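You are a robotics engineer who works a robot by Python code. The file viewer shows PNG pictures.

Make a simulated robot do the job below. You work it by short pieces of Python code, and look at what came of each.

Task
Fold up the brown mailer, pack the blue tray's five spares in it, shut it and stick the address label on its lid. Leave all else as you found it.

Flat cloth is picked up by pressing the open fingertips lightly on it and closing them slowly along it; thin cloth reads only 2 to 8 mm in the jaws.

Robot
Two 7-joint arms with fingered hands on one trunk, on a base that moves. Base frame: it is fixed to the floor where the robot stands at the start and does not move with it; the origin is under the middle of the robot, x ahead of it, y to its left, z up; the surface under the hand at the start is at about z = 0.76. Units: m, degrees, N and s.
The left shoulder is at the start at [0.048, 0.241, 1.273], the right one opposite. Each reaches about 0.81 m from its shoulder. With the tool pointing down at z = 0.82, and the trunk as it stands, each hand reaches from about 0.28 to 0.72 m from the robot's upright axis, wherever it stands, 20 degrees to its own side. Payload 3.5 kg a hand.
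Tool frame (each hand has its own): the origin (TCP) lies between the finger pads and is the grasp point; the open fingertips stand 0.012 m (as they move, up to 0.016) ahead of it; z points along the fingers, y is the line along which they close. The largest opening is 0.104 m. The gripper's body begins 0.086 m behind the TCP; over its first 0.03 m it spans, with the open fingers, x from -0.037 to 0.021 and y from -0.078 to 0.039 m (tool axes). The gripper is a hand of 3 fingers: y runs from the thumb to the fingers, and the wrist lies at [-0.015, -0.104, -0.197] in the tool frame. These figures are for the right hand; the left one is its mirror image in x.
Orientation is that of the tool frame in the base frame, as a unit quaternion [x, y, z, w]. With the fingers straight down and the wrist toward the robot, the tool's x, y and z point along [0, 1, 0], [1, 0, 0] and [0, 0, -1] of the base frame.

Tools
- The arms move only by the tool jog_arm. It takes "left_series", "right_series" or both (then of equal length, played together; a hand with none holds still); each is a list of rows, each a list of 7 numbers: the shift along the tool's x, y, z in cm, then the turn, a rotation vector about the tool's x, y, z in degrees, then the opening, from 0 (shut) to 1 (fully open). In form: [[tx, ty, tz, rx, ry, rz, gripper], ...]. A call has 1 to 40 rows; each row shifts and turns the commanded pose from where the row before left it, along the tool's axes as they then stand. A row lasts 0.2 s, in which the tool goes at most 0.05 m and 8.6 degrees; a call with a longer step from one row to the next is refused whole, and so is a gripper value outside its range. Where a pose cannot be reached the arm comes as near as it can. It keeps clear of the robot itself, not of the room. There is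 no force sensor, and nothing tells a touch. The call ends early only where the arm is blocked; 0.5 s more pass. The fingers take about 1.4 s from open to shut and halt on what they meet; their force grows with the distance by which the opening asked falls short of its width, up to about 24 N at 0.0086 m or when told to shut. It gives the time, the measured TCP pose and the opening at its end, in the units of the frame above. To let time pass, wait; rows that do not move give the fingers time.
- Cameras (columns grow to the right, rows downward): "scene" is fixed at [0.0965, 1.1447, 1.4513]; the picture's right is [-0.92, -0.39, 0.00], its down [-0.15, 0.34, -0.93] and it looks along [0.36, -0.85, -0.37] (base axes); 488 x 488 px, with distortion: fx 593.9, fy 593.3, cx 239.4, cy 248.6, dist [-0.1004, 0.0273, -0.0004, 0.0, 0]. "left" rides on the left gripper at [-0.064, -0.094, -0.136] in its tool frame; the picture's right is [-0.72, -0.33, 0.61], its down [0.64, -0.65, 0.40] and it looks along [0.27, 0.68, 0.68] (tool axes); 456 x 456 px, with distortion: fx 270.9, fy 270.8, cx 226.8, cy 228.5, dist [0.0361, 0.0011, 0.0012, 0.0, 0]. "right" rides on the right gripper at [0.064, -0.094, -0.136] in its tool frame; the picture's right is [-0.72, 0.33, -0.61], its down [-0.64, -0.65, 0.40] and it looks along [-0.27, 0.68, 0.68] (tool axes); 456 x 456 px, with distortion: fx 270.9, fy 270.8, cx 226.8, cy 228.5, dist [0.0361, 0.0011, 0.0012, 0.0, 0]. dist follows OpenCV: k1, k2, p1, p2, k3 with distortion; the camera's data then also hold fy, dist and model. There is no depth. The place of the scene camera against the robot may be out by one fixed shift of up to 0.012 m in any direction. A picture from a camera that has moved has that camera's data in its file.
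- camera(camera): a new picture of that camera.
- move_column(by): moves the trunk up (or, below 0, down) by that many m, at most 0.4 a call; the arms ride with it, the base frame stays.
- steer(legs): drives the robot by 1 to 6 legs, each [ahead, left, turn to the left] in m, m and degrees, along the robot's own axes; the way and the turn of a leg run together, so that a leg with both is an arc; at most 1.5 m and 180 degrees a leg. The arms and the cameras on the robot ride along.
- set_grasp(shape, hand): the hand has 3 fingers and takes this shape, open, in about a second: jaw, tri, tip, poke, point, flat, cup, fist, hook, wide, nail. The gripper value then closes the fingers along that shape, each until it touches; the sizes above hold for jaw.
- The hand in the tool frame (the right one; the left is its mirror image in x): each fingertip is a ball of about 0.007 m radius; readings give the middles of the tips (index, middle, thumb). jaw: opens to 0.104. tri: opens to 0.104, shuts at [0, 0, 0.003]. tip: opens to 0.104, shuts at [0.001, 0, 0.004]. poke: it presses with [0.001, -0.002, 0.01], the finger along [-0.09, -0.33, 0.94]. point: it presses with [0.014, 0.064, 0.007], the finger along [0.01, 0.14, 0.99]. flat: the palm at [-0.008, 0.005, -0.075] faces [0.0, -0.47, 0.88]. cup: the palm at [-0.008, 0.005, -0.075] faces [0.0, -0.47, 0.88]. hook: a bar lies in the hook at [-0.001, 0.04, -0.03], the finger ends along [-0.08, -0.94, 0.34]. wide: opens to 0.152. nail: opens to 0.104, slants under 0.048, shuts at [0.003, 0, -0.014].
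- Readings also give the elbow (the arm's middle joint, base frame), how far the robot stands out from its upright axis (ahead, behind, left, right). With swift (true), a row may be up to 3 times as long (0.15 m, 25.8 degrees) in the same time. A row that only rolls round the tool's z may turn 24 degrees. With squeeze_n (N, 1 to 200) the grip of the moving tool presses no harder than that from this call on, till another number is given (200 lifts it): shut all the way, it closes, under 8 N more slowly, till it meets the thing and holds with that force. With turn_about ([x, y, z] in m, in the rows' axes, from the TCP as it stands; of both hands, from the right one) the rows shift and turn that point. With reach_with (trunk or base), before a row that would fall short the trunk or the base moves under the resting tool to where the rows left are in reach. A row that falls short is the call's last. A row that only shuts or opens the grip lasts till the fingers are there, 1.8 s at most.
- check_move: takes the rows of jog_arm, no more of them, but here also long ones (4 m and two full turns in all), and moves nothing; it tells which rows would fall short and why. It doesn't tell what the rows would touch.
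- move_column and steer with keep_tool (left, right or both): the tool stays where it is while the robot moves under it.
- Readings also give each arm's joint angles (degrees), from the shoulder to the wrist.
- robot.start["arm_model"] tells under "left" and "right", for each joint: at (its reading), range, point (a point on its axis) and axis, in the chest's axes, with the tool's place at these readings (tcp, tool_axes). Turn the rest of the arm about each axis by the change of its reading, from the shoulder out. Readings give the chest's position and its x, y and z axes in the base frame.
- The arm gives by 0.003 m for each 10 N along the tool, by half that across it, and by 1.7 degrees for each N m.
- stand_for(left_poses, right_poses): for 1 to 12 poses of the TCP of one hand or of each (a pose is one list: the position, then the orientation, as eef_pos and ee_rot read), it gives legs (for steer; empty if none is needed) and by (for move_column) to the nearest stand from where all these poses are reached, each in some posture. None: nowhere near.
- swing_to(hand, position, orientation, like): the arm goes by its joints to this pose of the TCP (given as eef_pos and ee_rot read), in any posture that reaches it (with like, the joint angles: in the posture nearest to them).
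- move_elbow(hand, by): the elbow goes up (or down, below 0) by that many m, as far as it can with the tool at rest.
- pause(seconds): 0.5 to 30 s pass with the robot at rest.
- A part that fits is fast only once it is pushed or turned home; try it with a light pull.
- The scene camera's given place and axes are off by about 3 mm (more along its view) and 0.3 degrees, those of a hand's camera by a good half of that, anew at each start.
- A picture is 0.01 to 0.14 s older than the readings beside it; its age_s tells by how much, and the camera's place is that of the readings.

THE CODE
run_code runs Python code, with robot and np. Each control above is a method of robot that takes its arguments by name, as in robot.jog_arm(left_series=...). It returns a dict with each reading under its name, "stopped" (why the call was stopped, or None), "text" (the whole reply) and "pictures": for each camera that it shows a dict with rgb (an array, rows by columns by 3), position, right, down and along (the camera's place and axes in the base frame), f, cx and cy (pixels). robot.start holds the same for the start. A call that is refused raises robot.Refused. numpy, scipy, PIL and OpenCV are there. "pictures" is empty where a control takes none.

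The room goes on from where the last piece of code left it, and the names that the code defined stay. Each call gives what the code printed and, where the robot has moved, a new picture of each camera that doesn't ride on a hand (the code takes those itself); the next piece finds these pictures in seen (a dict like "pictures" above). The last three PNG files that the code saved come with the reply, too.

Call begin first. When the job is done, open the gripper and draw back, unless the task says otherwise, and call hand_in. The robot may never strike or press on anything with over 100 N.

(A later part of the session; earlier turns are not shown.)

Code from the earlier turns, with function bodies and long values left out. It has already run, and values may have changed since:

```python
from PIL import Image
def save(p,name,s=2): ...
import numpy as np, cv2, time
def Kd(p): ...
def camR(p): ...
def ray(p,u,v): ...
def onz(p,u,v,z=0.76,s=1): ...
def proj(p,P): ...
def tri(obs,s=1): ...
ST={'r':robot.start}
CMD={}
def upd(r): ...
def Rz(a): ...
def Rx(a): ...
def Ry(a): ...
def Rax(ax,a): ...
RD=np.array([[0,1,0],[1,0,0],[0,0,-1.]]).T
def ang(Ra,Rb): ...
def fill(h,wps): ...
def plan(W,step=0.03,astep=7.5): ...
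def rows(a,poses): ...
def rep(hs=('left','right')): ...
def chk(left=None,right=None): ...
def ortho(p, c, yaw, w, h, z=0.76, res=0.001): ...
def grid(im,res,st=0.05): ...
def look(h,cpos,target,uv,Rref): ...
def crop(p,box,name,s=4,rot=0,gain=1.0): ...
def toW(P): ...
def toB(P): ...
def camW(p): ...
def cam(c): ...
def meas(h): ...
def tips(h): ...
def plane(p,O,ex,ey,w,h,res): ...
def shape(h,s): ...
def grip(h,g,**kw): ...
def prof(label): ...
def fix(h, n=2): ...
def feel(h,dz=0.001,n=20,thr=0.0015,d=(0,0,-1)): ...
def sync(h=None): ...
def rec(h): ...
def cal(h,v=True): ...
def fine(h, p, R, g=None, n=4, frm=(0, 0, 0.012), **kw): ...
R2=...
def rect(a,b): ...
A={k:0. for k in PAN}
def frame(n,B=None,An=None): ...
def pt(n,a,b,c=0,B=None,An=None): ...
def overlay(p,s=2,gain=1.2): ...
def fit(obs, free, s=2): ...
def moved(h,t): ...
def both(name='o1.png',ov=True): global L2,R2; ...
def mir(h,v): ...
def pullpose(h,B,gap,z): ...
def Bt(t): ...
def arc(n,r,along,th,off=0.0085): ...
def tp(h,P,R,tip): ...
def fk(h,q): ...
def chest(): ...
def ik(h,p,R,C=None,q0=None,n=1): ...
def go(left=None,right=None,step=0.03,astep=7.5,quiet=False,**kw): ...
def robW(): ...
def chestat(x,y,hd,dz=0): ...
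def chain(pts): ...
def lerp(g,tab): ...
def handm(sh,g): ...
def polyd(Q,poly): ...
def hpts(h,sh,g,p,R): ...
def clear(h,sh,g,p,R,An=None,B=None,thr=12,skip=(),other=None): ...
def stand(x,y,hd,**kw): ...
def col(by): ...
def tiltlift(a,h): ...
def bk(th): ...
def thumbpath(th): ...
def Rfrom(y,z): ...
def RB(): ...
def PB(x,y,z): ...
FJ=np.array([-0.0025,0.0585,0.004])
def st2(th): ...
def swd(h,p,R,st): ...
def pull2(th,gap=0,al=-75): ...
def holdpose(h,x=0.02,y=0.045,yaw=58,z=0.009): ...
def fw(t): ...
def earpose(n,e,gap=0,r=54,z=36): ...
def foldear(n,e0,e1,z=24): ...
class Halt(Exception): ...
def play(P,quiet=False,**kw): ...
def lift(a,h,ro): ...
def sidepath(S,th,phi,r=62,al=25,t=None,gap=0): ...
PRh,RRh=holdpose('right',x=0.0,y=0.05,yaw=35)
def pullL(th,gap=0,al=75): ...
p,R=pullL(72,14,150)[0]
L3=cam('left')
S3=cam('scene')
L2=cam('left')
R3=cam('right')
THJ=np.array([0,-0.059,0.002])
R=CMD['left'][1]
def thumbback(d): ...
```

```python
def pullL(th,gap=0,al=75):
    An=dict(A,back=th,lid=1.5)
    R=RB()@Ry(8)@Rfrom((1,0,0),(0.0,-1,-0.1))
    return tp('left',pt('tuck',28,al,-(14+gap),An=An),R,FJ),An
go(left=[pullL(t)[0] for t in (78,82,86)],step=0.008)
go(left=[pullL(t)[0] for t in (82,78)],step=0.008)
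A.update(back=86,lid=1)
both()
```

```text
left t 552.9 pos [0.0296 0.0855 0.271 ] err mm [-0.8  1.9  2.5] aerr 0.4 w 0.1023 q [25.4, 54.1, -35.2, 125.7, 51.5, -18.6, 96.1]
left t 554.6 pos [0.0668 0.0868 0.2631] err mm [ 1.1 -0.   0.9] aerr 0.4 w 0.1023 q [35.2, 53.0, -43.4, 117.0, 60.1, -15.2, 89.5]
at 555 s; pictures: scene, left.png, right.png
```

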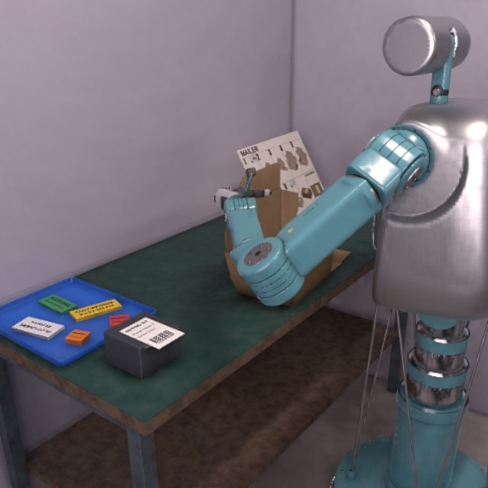

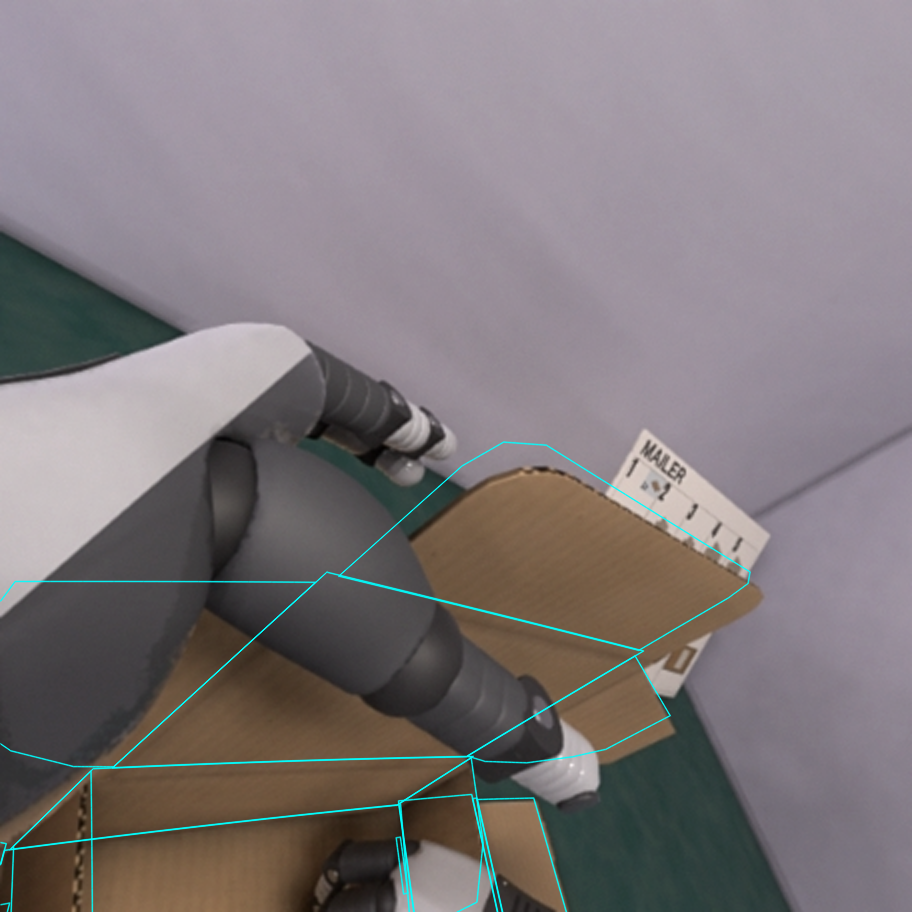

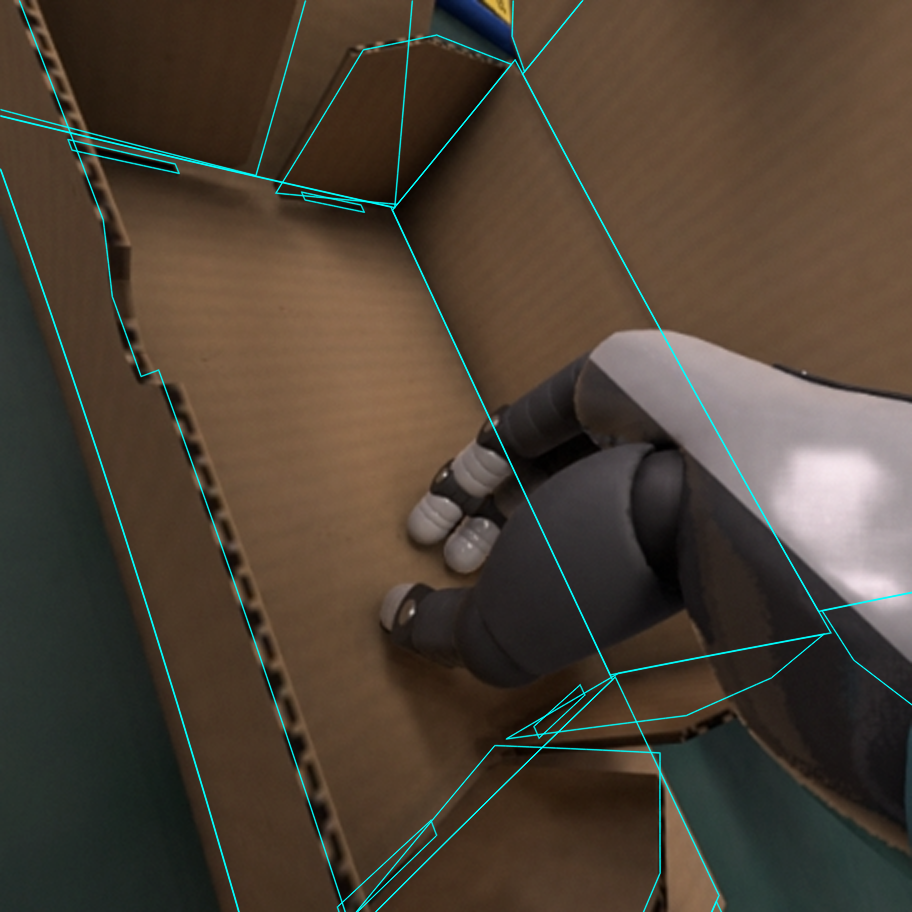

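```python
A.update(back=87.3,lid=1.5,front=83)
def sst(S,th,phi):
    An=dict(A);An['out'+S]=th;An['str'+S]=phi/2;An['in'+S]=phi/2;return An
def jawpose(S,F,t,g):
    s=1 if S=='L' else -1
    R=RB()@Rz(-s*90)@Ry(-t)@RD; c=0.007+0.0515*g
    return (F-R@np.array([0,c,0.004]),R,g)
XO=-8
def phB(S,th,phi,t=35,g=1,r=55,gap=0):
    s=1 if S=='L' else -1; An=sst(S,th,phi)
    return jawpose(S,pt('in'+S,r,-s*XO,-(9+gap),An=An),t,g),An
def phC(S,phi,r,zT,th=90,sq=0):
    s=1 if S=='L' else -1; An=sst(S,th,phi)
    F=pt('in'+S,r,-s*XO,-9,An=An);T=pt('out'+S,zT,-s*XO,-9,An=An)
    d=F-T; t=np.degrees(np.arcsin(d[2]/np.linalg.norm(d))); g=(np.linalg.norm(d)-0.014)/0.103
    return jawpose(S,F,t,g),An,t
def seqB(S,th0,ph0):
    return [phB(S,th0,ph0,gap=18),phB(S,th0,ph0),phB(S,th0+15,ph0+5),phB(S,th0+30,ph0+8),phB(S,88,ph0+10),phB(S,90,60,t=35),phB(S,90,72,t=37,g=0.88,r=53),phB(S,90,82,t=39,g=0.75,r=51)]
CS=[(90,50,42),(100,49,42),(112,48,42),(125,47,42),(138,46,41),(150,45,40),(160,45,39),(168,45,39),(174,45,38)]
for w,An in seqB('L',44,38): print(np.round(w[0],3),clear('left','jaw',w[2],w[0],w[1],An,other=('jaw',.2,PRh,RRh)),'|',clear('right','jaw',.2,PRh,RRh,An,thr=15,skip=['base']))
for a in CS:
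    w,An,t=phC('L',*a); print(a,np.round(w[0],3),round(t),round(w[2],2),clear('left','jaw',w[2],w[0],w[1],An,other=('jaw',.2,PRh,RRh)),'|',clear('right','jaw',.2,PRh,RRh,An,thr=15,skip=['base']))
p,R=CMD['left'][:2]
w0=seqB('L',44,38)[0][0]
pre=[(p+[0,0.1,0],R),(p+[-0.05,0.17,-0.02],R),(w0[0]+[0,0.03,0.06],w0[1])]
chk(left=pre+[w for w,_ in seqB('L',44,38)]+[phC('L',*a)[0] for a in CS])
```

```text
[-0.04   0.265  0.084]  | index/table:-2 middle/table:-2 thumb/table:-2
[-0.038  0.247  0.086] middle/inL:0 index/inL:1 | index/table:-2 middle/table:-2 thumb/table:-2
[-0.035  0.21   0.103] index/inL:1 middle/inL:1 | index/table:-2 middle/table:-2 thumb/table:-2
[-0.031  0.171  0.108] middle/inL:0 index/inL:1 | index/table:-2 middle/table:-2 thumb/table:-2
[-0.028  0.136  0.103] middle/inL:0 index/inL:1 | index/table:-2 middle/table:-2 thumb/table:-2
[-0.027  0.123  0.094] index/inL:1 middle/inL:1 | index/table:-2 middle/table:-2 thumb/table:-2
[-0.026  0.112  0.085] index/inL:1 middle/inL:1 | index/table:-2 middle/table:-2 thumb/table:-2
[-0.025  0.104  0.079] index/inL:1 middle/inL:1 thumb/outL:11 | index/table:-2 middle/table:-2 thumb/table:-2
(90, 50, 42) [-0.025  0.099  0.073] 41 0.67 index/inL:1 middle/inL:1 thumb/outL:2 | index/table:-2 middle/table:-2 thumb/table:-2
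(100, 49, 42) [-0.025  0.099  0.069] 35 0.62 index/inL:1 middle/inL:1 thumb/outL:2 | index/table:-2 middle/table:-2 thumb/table:-2
(112, 48, 42) [-0.025  0.099  0.064] 29 0.55 index/inL:1 middle/inL:1 thumb/outL:1 | index/table:-2 middle/table:-2 thumb/table:-2
(125, 47, 42) [-0.025  0.101  0.059] 23 0.47 index/inL:1 middle/inL:1 thumb/outL:1 | index/table:-2 middle/table:-2 thumb/table:-2
(138, 46, 41) [-0.025  0.103  0.054] 17 0.39 index/inL:1 middle/inL:1 thumb/outL:1 | index/table:-2 middle/table:-2 thumb/table:-2
(150, 45, 40) [-0.025  0.106  0.05 ] 13 0.31 index/inL:1 middle/inL:1 thumb/outL:1 middle/earBL:11 | index/table:-2 middle/table:-2 thumb/table:-2
(160, 45, 39) [-0.026  0.109  0.047] 9 0.24 index/inL:1 middle/inL:1 thumb/outL:1 middle/earBL:5 index/earFL:6 middle/earFL:10 | index/table:-2 middle/table:-2 thumb/table:-2
(168, 45, 39) [-0.026  0.112  0.045] 4 0.18 middle/earBL:-1 index/earFL:1 index/inL:1 middle/inL:1 thumb/outL:1 middle/earFL:6 | index/table:-2 middle/table:-2 thumb/table:-2
(174, 45, 38) [-0.026  0.114  0.044] 3 0.14 middle/earBL:-5 index/earFL:-3 index/inL:1 middle/inL:1 thumb/outL:1 middle/earFL:3 index/earBL:11 index/outL:11 middle/outL:11 thumb/inL:11 | index/table:-2 middle/table:-2 thumb/table:-2
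every row is in reach
left fingertips at the last pose, as now bent (base frame): [[0.543, -0.197, 0.805], [0.559, -0.201, 0.805], [0.566, -0.082, 0.799]]
at 555 s; pictures: scene
```

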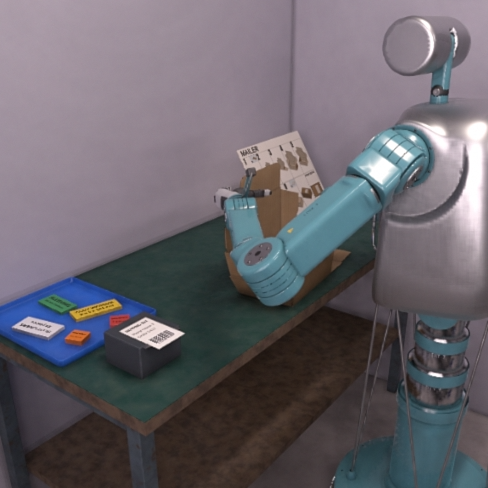

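```python
go(left=pre,step=0.025)
SB=seqB('L',44,38)
fine('left',SB[0][0][0],SB[0][0][1],frm=(0,0.02,0.03))
L3=cam('left');A.update(sst('L',44,38));Image.fromarray(overlay(L3)).save('o1.png')
go(left=[w for w,_ in SB[1:6]],step=0.009,squeeze_n=20)
def slow(h,ws,rep_=1,**kw):
    P=[]
    for w in ws: P+=[[np.array(w[0]),w[1],float(w[2])]]*(1+rep_)
    play({h:P},**kw)
slow('left',[w for w,_ in SB[6:]]+[phC('L',*CS[0])[0]],2)
A.update(sst('L',90,90))
both()
```

```text
left t 559.8 pos [-0.0415  0.2951  0.1433] err mm [-1.4  0.3 -0.7] aerr 0.4 w 0.1023 q [83.4, 75.9, -109.0, 87.4, -8.6, 65.5, 60.8]
cal left 12 [-0.   0.2  1. ] 0.07
left t 569.1 pos [-0.028   0.1233  0.0944] err mm [-1.1  0.3  0.6] aerr 0.3 w 0.1025 q [75.8, 57.6, -107.8, 97.5, -3.1, 36.8, 57.1]
left t 571.4 pos [-0.0233  0.0996  0.0723] err mm [ 1.3  0.7 -0.7] aerr 0.3 w 0.0709 q [67.0, 52.6, -102.1, 91.1, 2.0, 40.0, 49.2]
at 571 s; pictures: scene, o1.png, left.png, right.png
```

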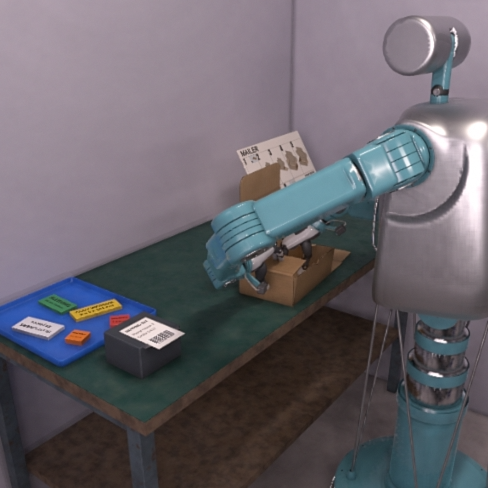

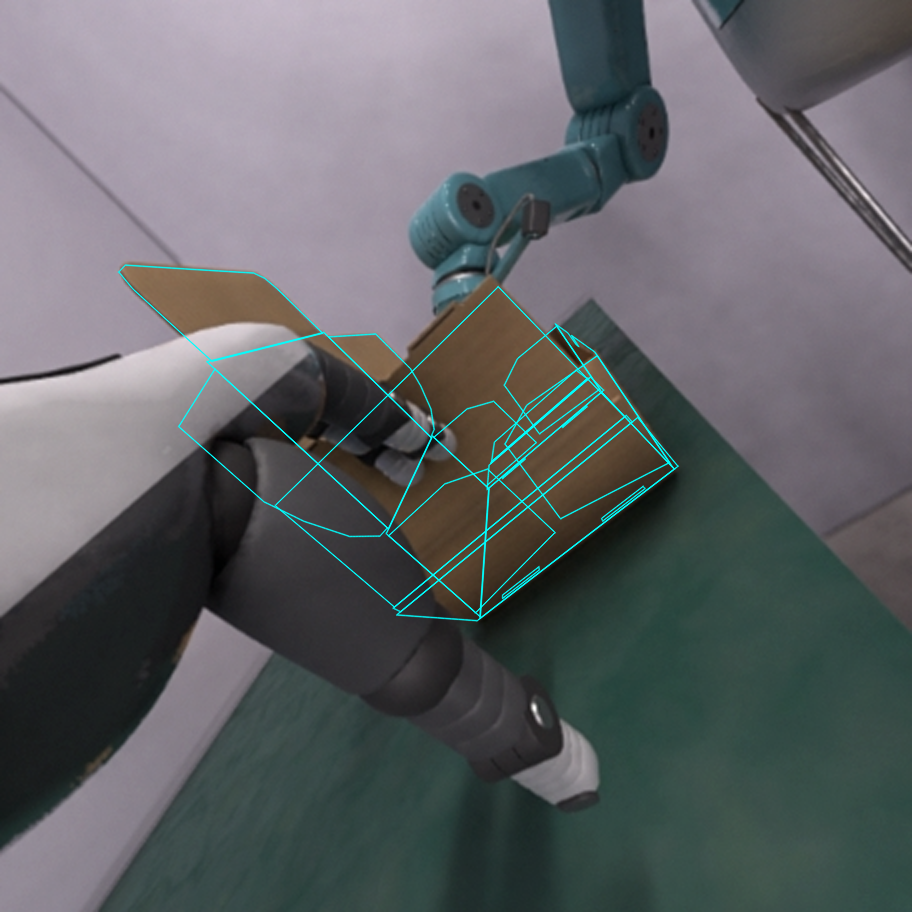

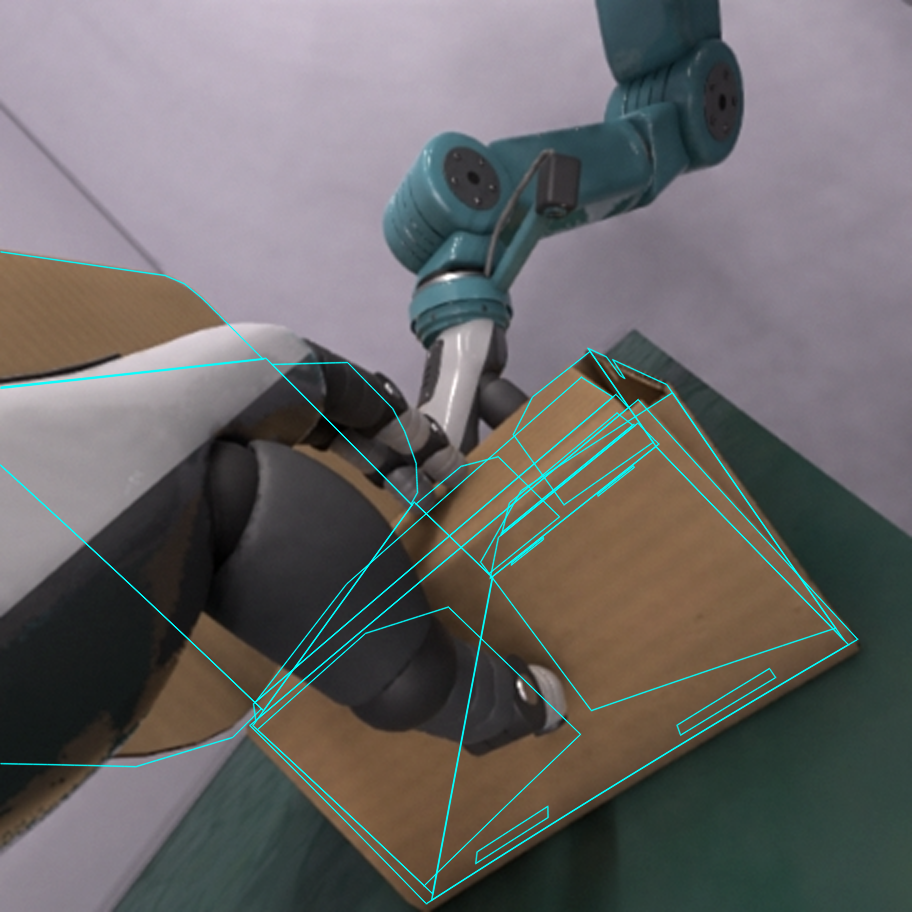

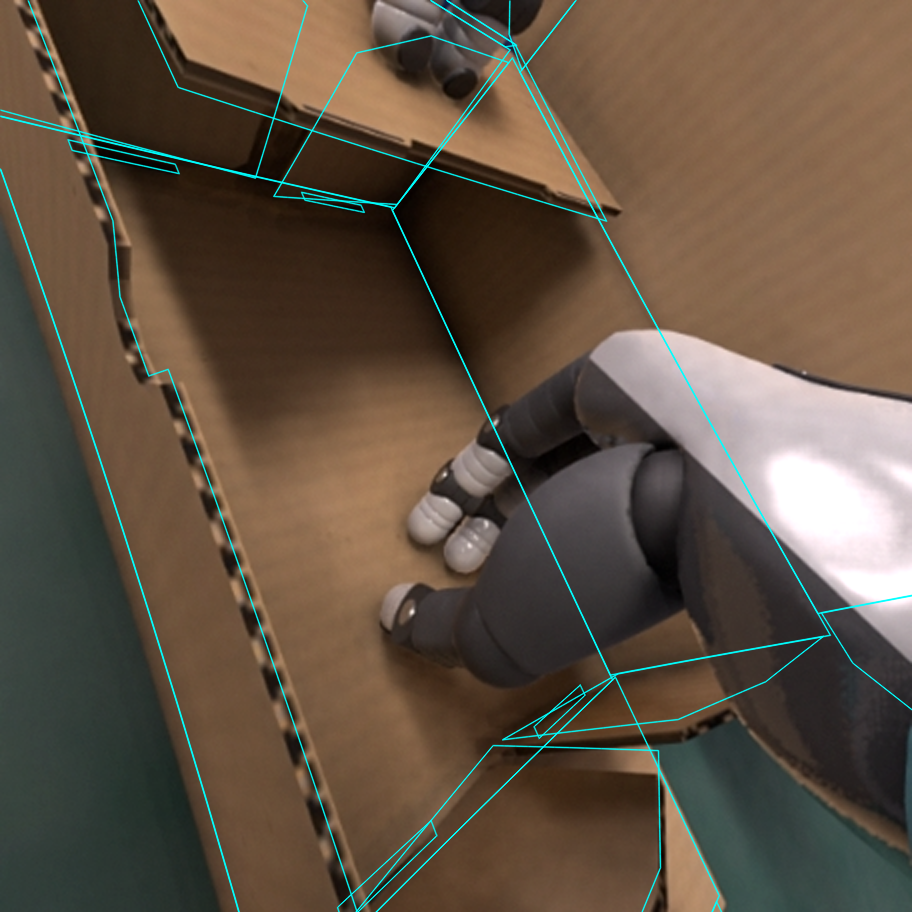

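```python
slow('left',[phC('L',*a)[0] for a in CS[1:4]],2)
A.update(sst('L',90,125)); R3=cam('right');Image.fromarray(overlay(R3)).save('o1.png')
slow('left',[phC('L',*a)[0] for a in CS[4:6]],2)
A.update(sst('L',90,150))
both()
```

```text
left t 573.8 pos [-0.0241  0.1014  0.058 ] err mm [ 0.6  0.9 -0.7] aerr 0.3 w 0.0466 q [86.1, 49.2, -120.9, 99.9, -7.8, 22.3, 65.7]
left t 575.5 pos [-0.0259  0.1081  0.0501] err mm [-0.6  1.8  0.2] aerr 0.4 w 0.0358 q [97.4, 42.9, -133.7, 102.7, -10.6, 14.9, 75.0]
at 576 s; pictures: scene, o1.png, left.png, right.png
```

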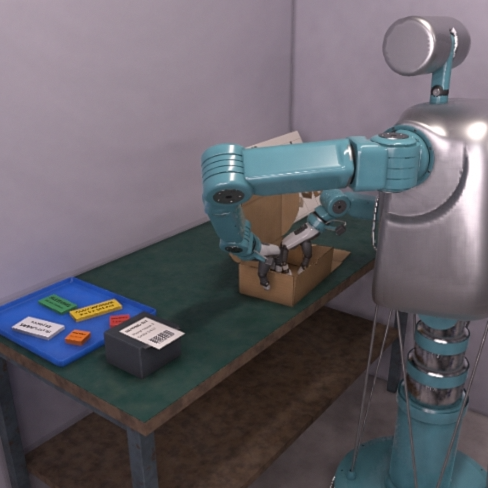

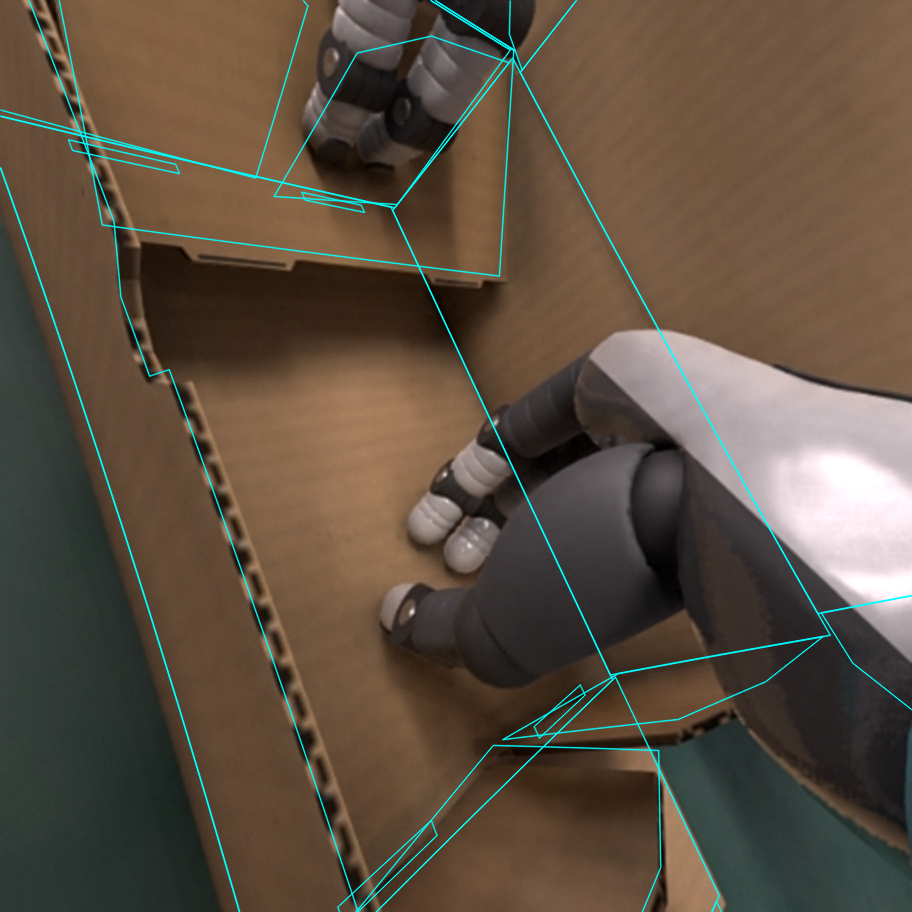

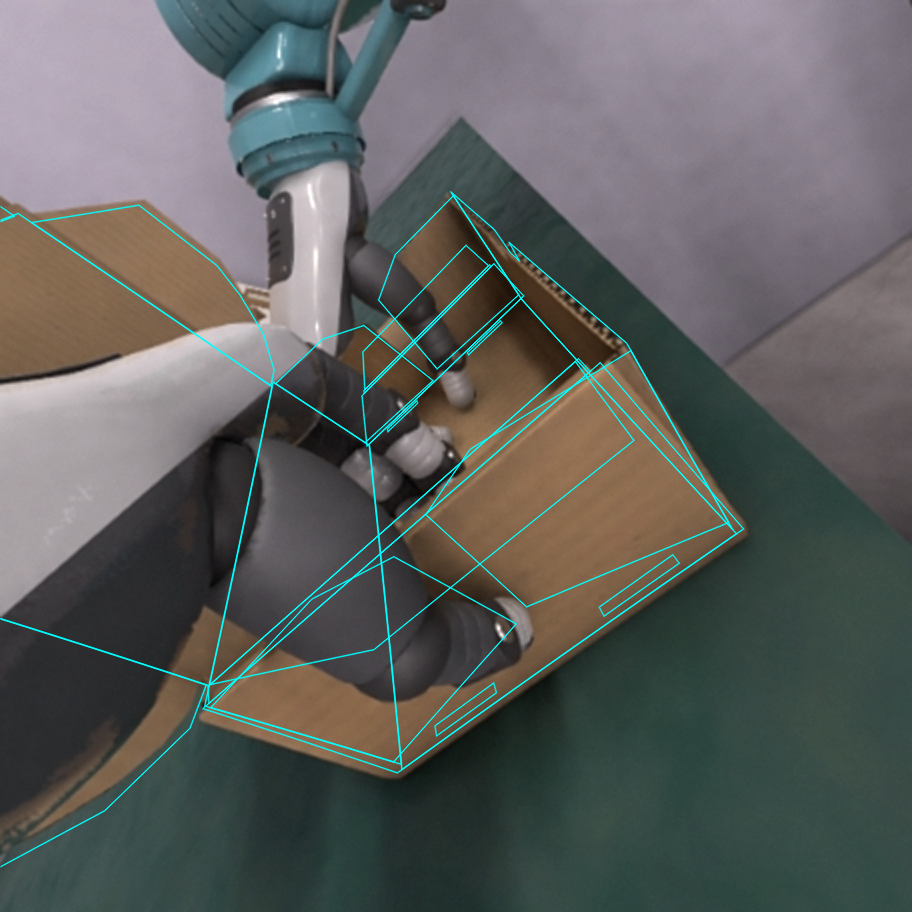

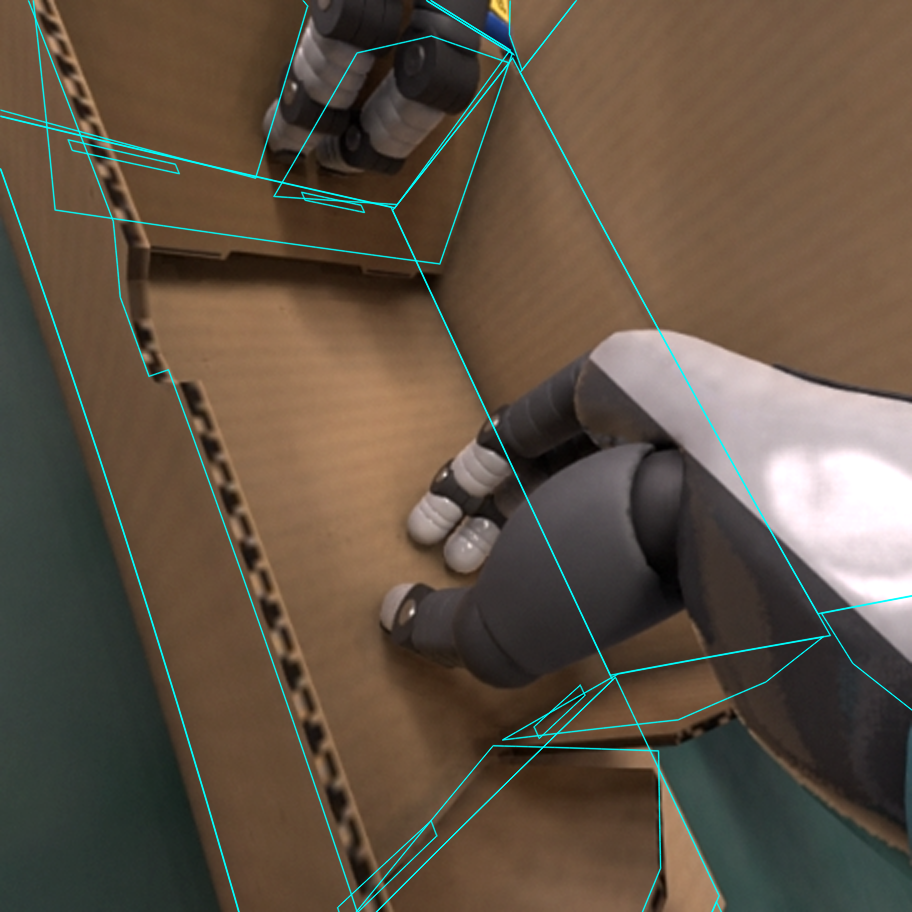

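```python
slow('left',[phC('L',*a)[0] for a in CS[6:]],2)
A.update(sst('L',90,174)); R3=cam('right');Image.fromarray(overlay(R3)).save('o1.png')
Rv=RB()@Rz(-90)@RD
slow('left',[(PB(XO/1000,0.116,0.042),Rv,0.0)],6)
A.update(sst('L',90,180))
both()
```

```text
left t 578.0 pos [-0.026   0.1115  0.0467] err mm [ 0.1 -2.3  3. ] aerr 0.2 w 0.0211 q [107.2, 33.3, -145.1, 104.8, -9.3, 9.2, 82.7]
left t 579.5 pos [-0.026   0.1115  0.0467] err mm [ 0.2 -4.2  4.7] aerr 1.0 w 0.0208 q [108.3, 31.3, -146.1, 105.1, -17.2, 8.2, 92.3]
at 580 s; pictures: scene, o1.png, left.png, right.png
```

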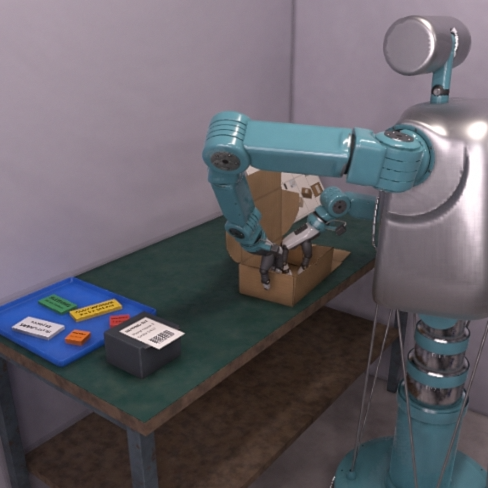

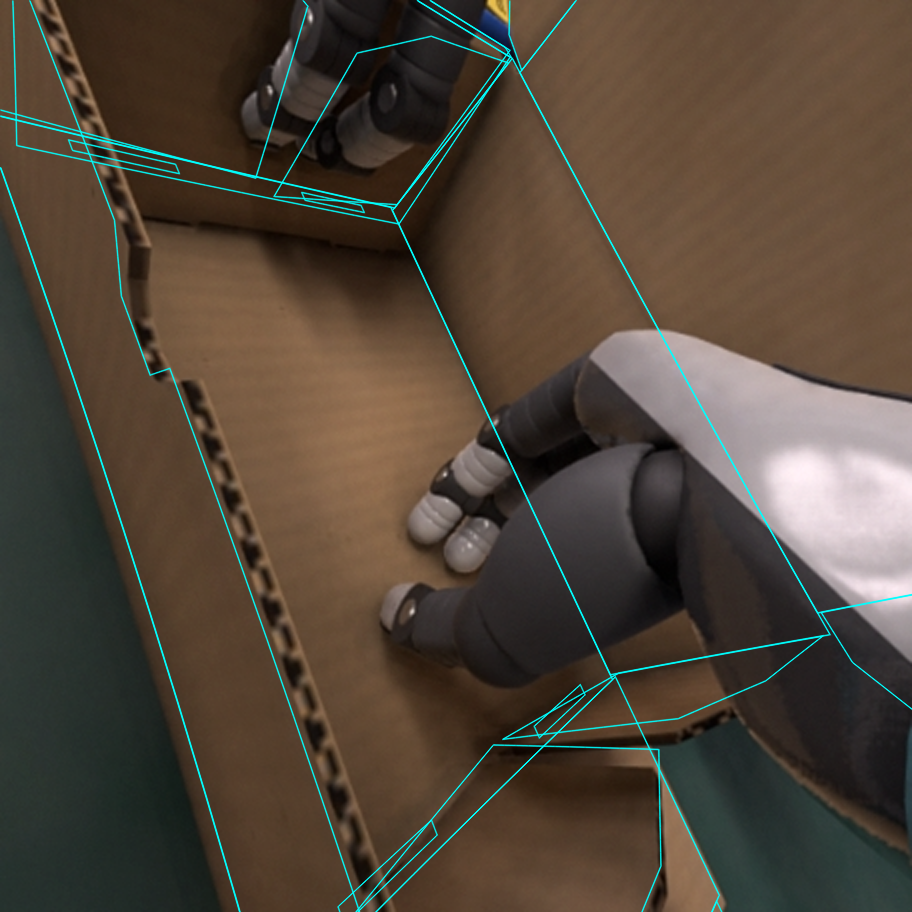

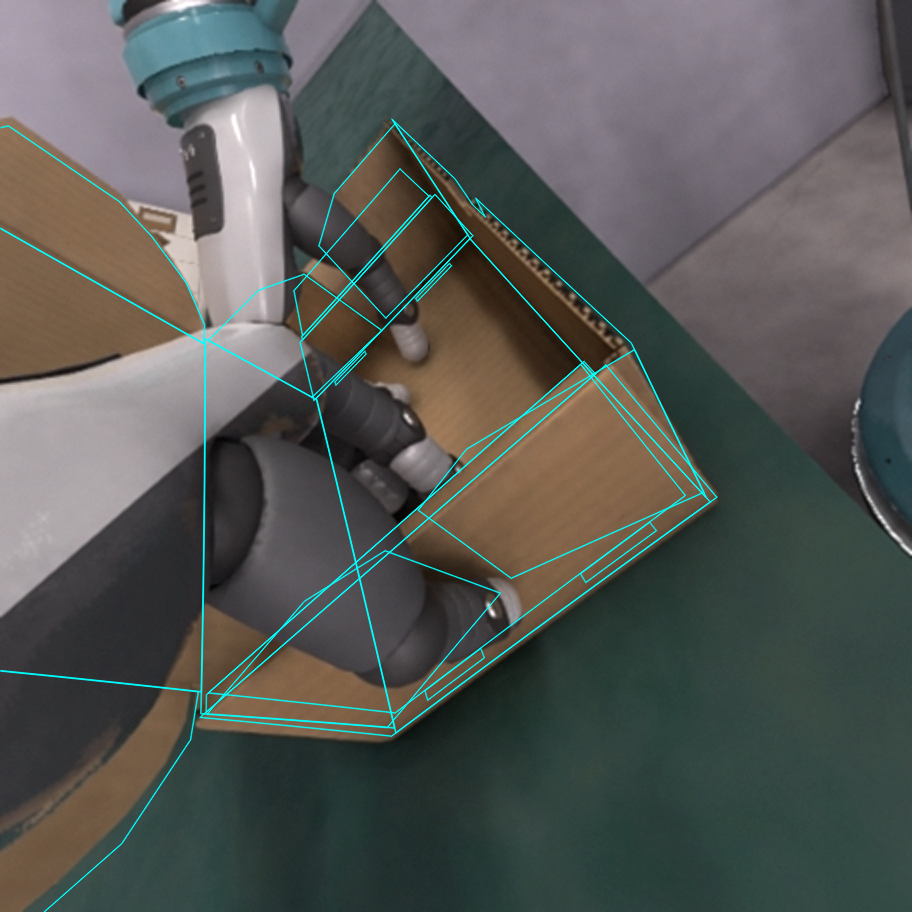

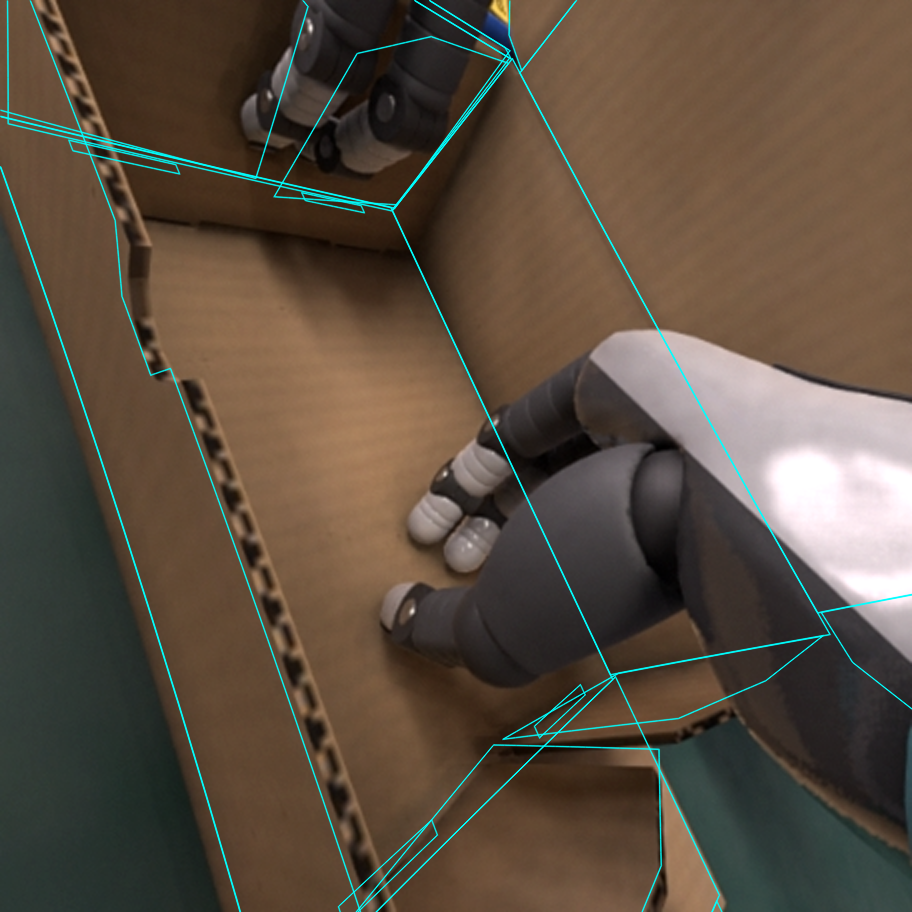

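```python
for z in (0.046,0.049,0.052):
    slow('left',[(PB(XO/1000,0.114,z),Rv,0.0)],3,squeeze_n=200)
    print(np.round(tips('left')*1000,1).tolist())
both()
```

```text
left t 580.4 pos [-0.0261  0.1112  0.0472] err mm [-0.1 -2.5  1.2] aerr 0.6 w 0.0199 q [108.8, 30.9, -146.4, 105.2, -16.9, 8.1, 92.6]
[[-31.2, 95.0, 44.7], [-13.6, 95.3, 45.3], [-27.0, 125.2, 45.2]]
left t 581.3 pos [-0.0261  0.1121  0.0468] err mm [-0.1 -1.6 -2.2] aerr 0.6 w 0.0198 q [108.9, 30.9, -146.6, 105.4, -16.9, 8.0, 92.6]
[[-31.3, 95.9, 44.3], [-13.6, 96.2, 44.9], [-27.0, 126.2, 44.8]]
left t 582.2 pos [-0.0261  0.1126  0.0494] err mm [-0.1 -1.1 -2.6] aerr 0.5 w 0.0197 q [109.5, 30.9, -146.8, 105.7, -16.8, 8.2, 92.7]
[[-31.3, 96.4, 46.9], [-13.7, 96.7, 47.5], [-27.0, 126.7, 47.4]]
at 582 s; pictures: scene, left.png, right.png
```

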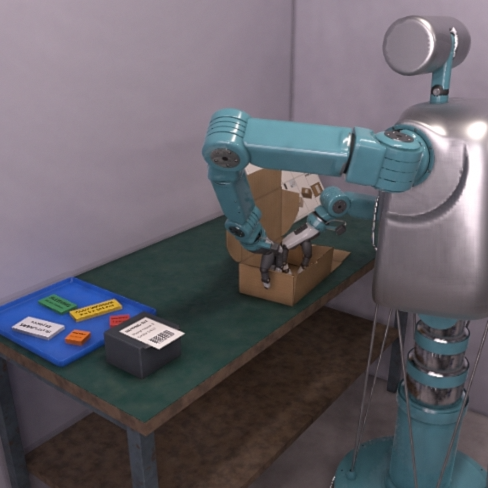

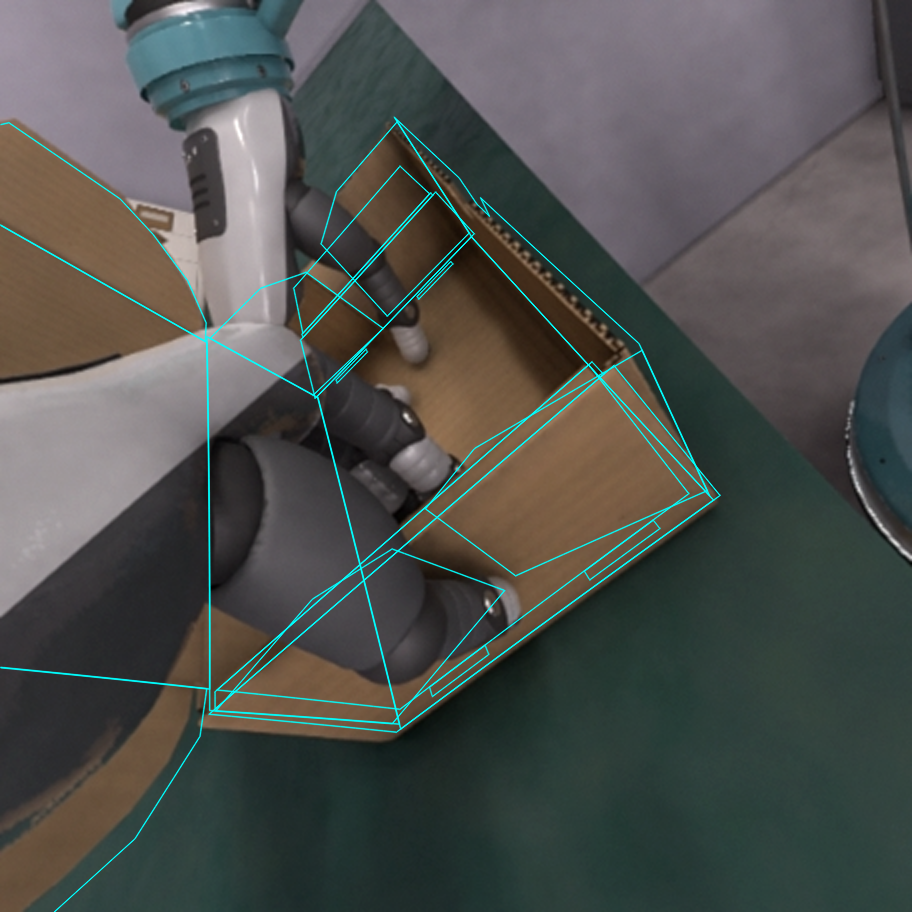

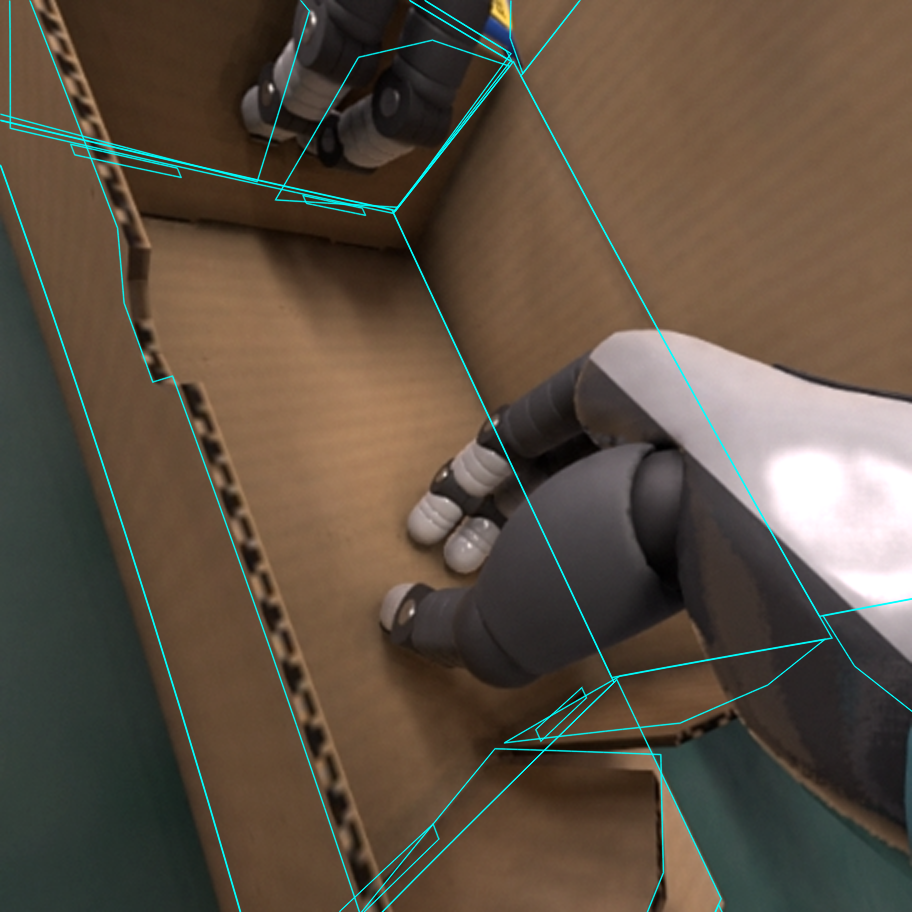

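```python
Bz=lambda y,z,g:(PB(XO/1000,y,z),Rv,g)
print(clear('left','jaw',.1,*Bz(0.113,0.021,.1)[:2],sst('L',90,175),thr=10))
slow('left',[Bz(0.109,0.049,0.27)],3)
slow('left',[Bz(0.107,0.042,0.27),Bz(0.106,0.035,0.31),Bz(0.106,0.028,0.31),Bz(0.106,0.022,0.31)],1)
print(np.round(tips('left')*1000,1).tolist())
R3=cam('right');Image.fromarray(overlay(R3)).save('o1.png')
slow('left',[Bz(0.109,0.022,0.2),Bz(0.112,0.022,0.1),Bz(0.115,0.022,0.0)],3,squeeze_n=200)
print(np.round(tips('left')*1000,1).tolist())
both()
```

```text
middle/earBL:-6 index/earFL:-4 index/inL:-2 middle/inL:-2 thumb/outL:-1 middle/earFL:0 index/base:8 middle/base:8 thumb/strL:8 index/outL:10 index/table:10 middle/outL:10 middle/table:10 thumb/base:10 thumb/inL:10
left t 583.2 pos [-0.0251  0.1088  0.0497] err mm [0.5 0.1 0.7] aerr 0.4 w 0.0292 q [109.5, 29.8, -146.8, 105.4, -16.4, 7.8, 93.1]
left t 585.2 pos [-0.026   0.1063  0.0219] err mm [-0.7  0.5 -0.1] aerr 0.3 w 0.0324 q [103.9, 29.0, -145.1, 101.6, -16.9, 7.1, 91.3]
[[-29.2, 83.8, 18.2], [-13.2, 85.6, 20.2], [-28.0, 127.5, 18.7]]
left t 588.0 pos [-0.0264  0.1168  0.0196] err mm [-0.3  2.1 -2.4] aerr 0.3 w 0.0117 q [103.9, 30.9, -145.3, 101.9, -17.4, 7.8, 90.3]
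[[-30.3, 106.0, 16.9], [-14.3, 107.4, 17.0], [-27.8, 124.0, 18.2]]
at 588 s; pictures: scene, o1.png, left.png, right.png
```

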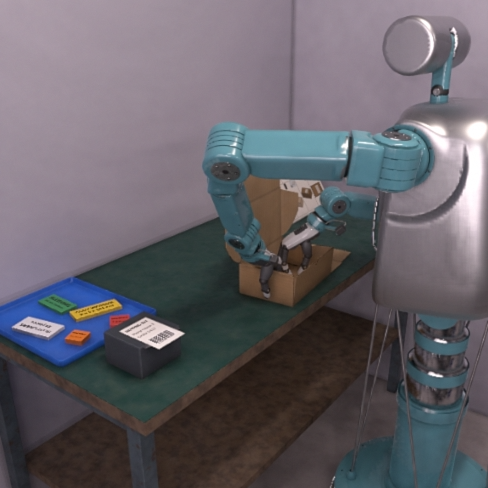

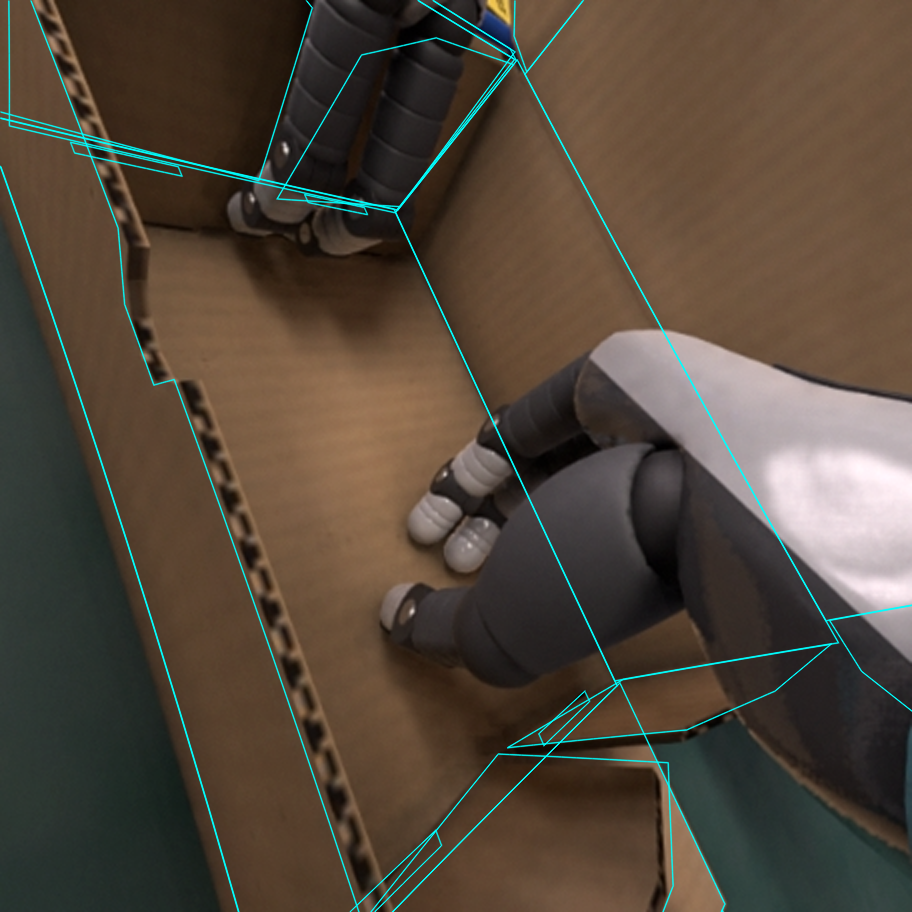

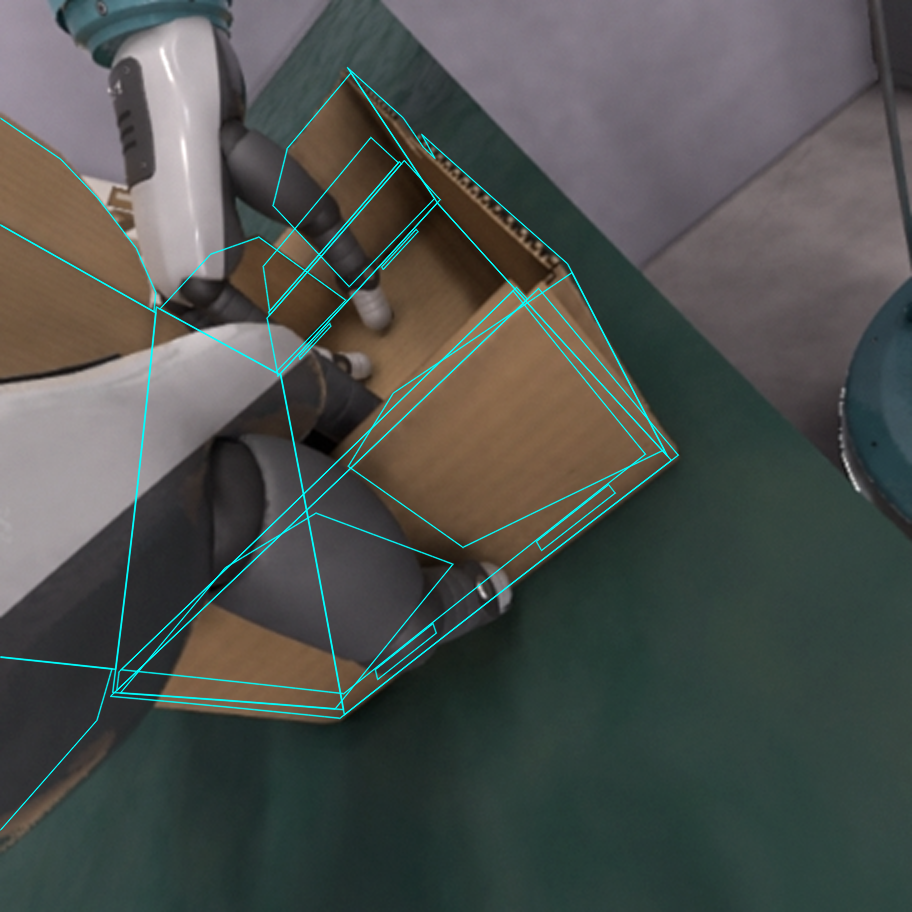

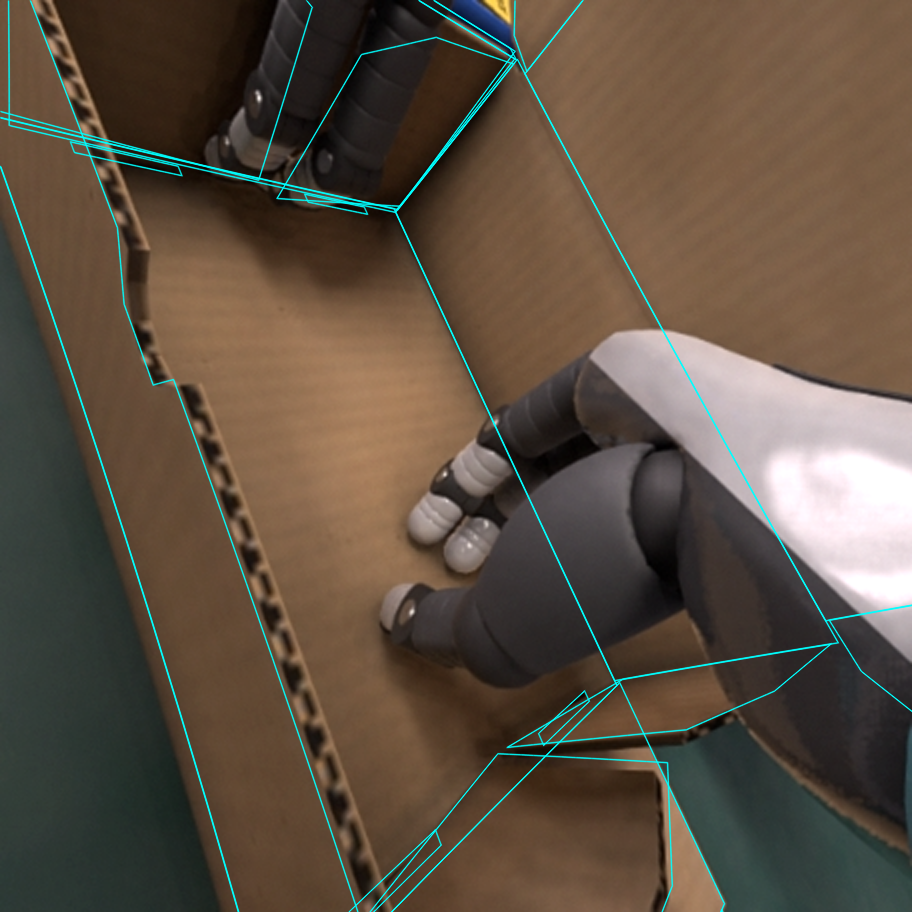

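```python
upd(robot.pause(seconds=1.5)); rep(['left']); print(ST['r']['left_fingertips'])
slow('left',[Bz(0.113,0.022,0.2),Bz(0.111,0.022,0.32)],3)
go(left=[Bz(0.112,0.06,0.32),Bz(0.112,0.13,0.32)],step=0.015)
both()
crop(R2,(30,0,290,150),'o1.png',5,0,1.7)
```

```text
left t 589.5 pos [-0.0264  0.1167  0.0196] err mm [-0.3  2.  -2.4] aerr 0.3 w 0.0112 q [103.9, 30.9, -145.3, 101.9, -17.4, 7.8, 90.3]
[[-0.0049, 0.0103, 0.0027], [0.0112, 0.0105, 0.0027], [-0.0007, -0.0073, 0.0014]]
left t 591.2 pos [-0.0261  0.1119  0.0227] err mm [-0.3  1.2  0.7] aerr 0.3 w 0.031 q [104.1, 30.1, -145.3, 101.9, -17.1, 7.6, 90.6]
left t 593.3 pos [-0.0259  0.1128  0.1327] err mm [-0.   1.1  2.7] aerr 0.3 w 0.0309 q [123.9, 33.6, -147.2, 114.1, -30.6, 13.5, 113.3]
at 593 s; pictures: scene, left.png, right.png, o1.png
```

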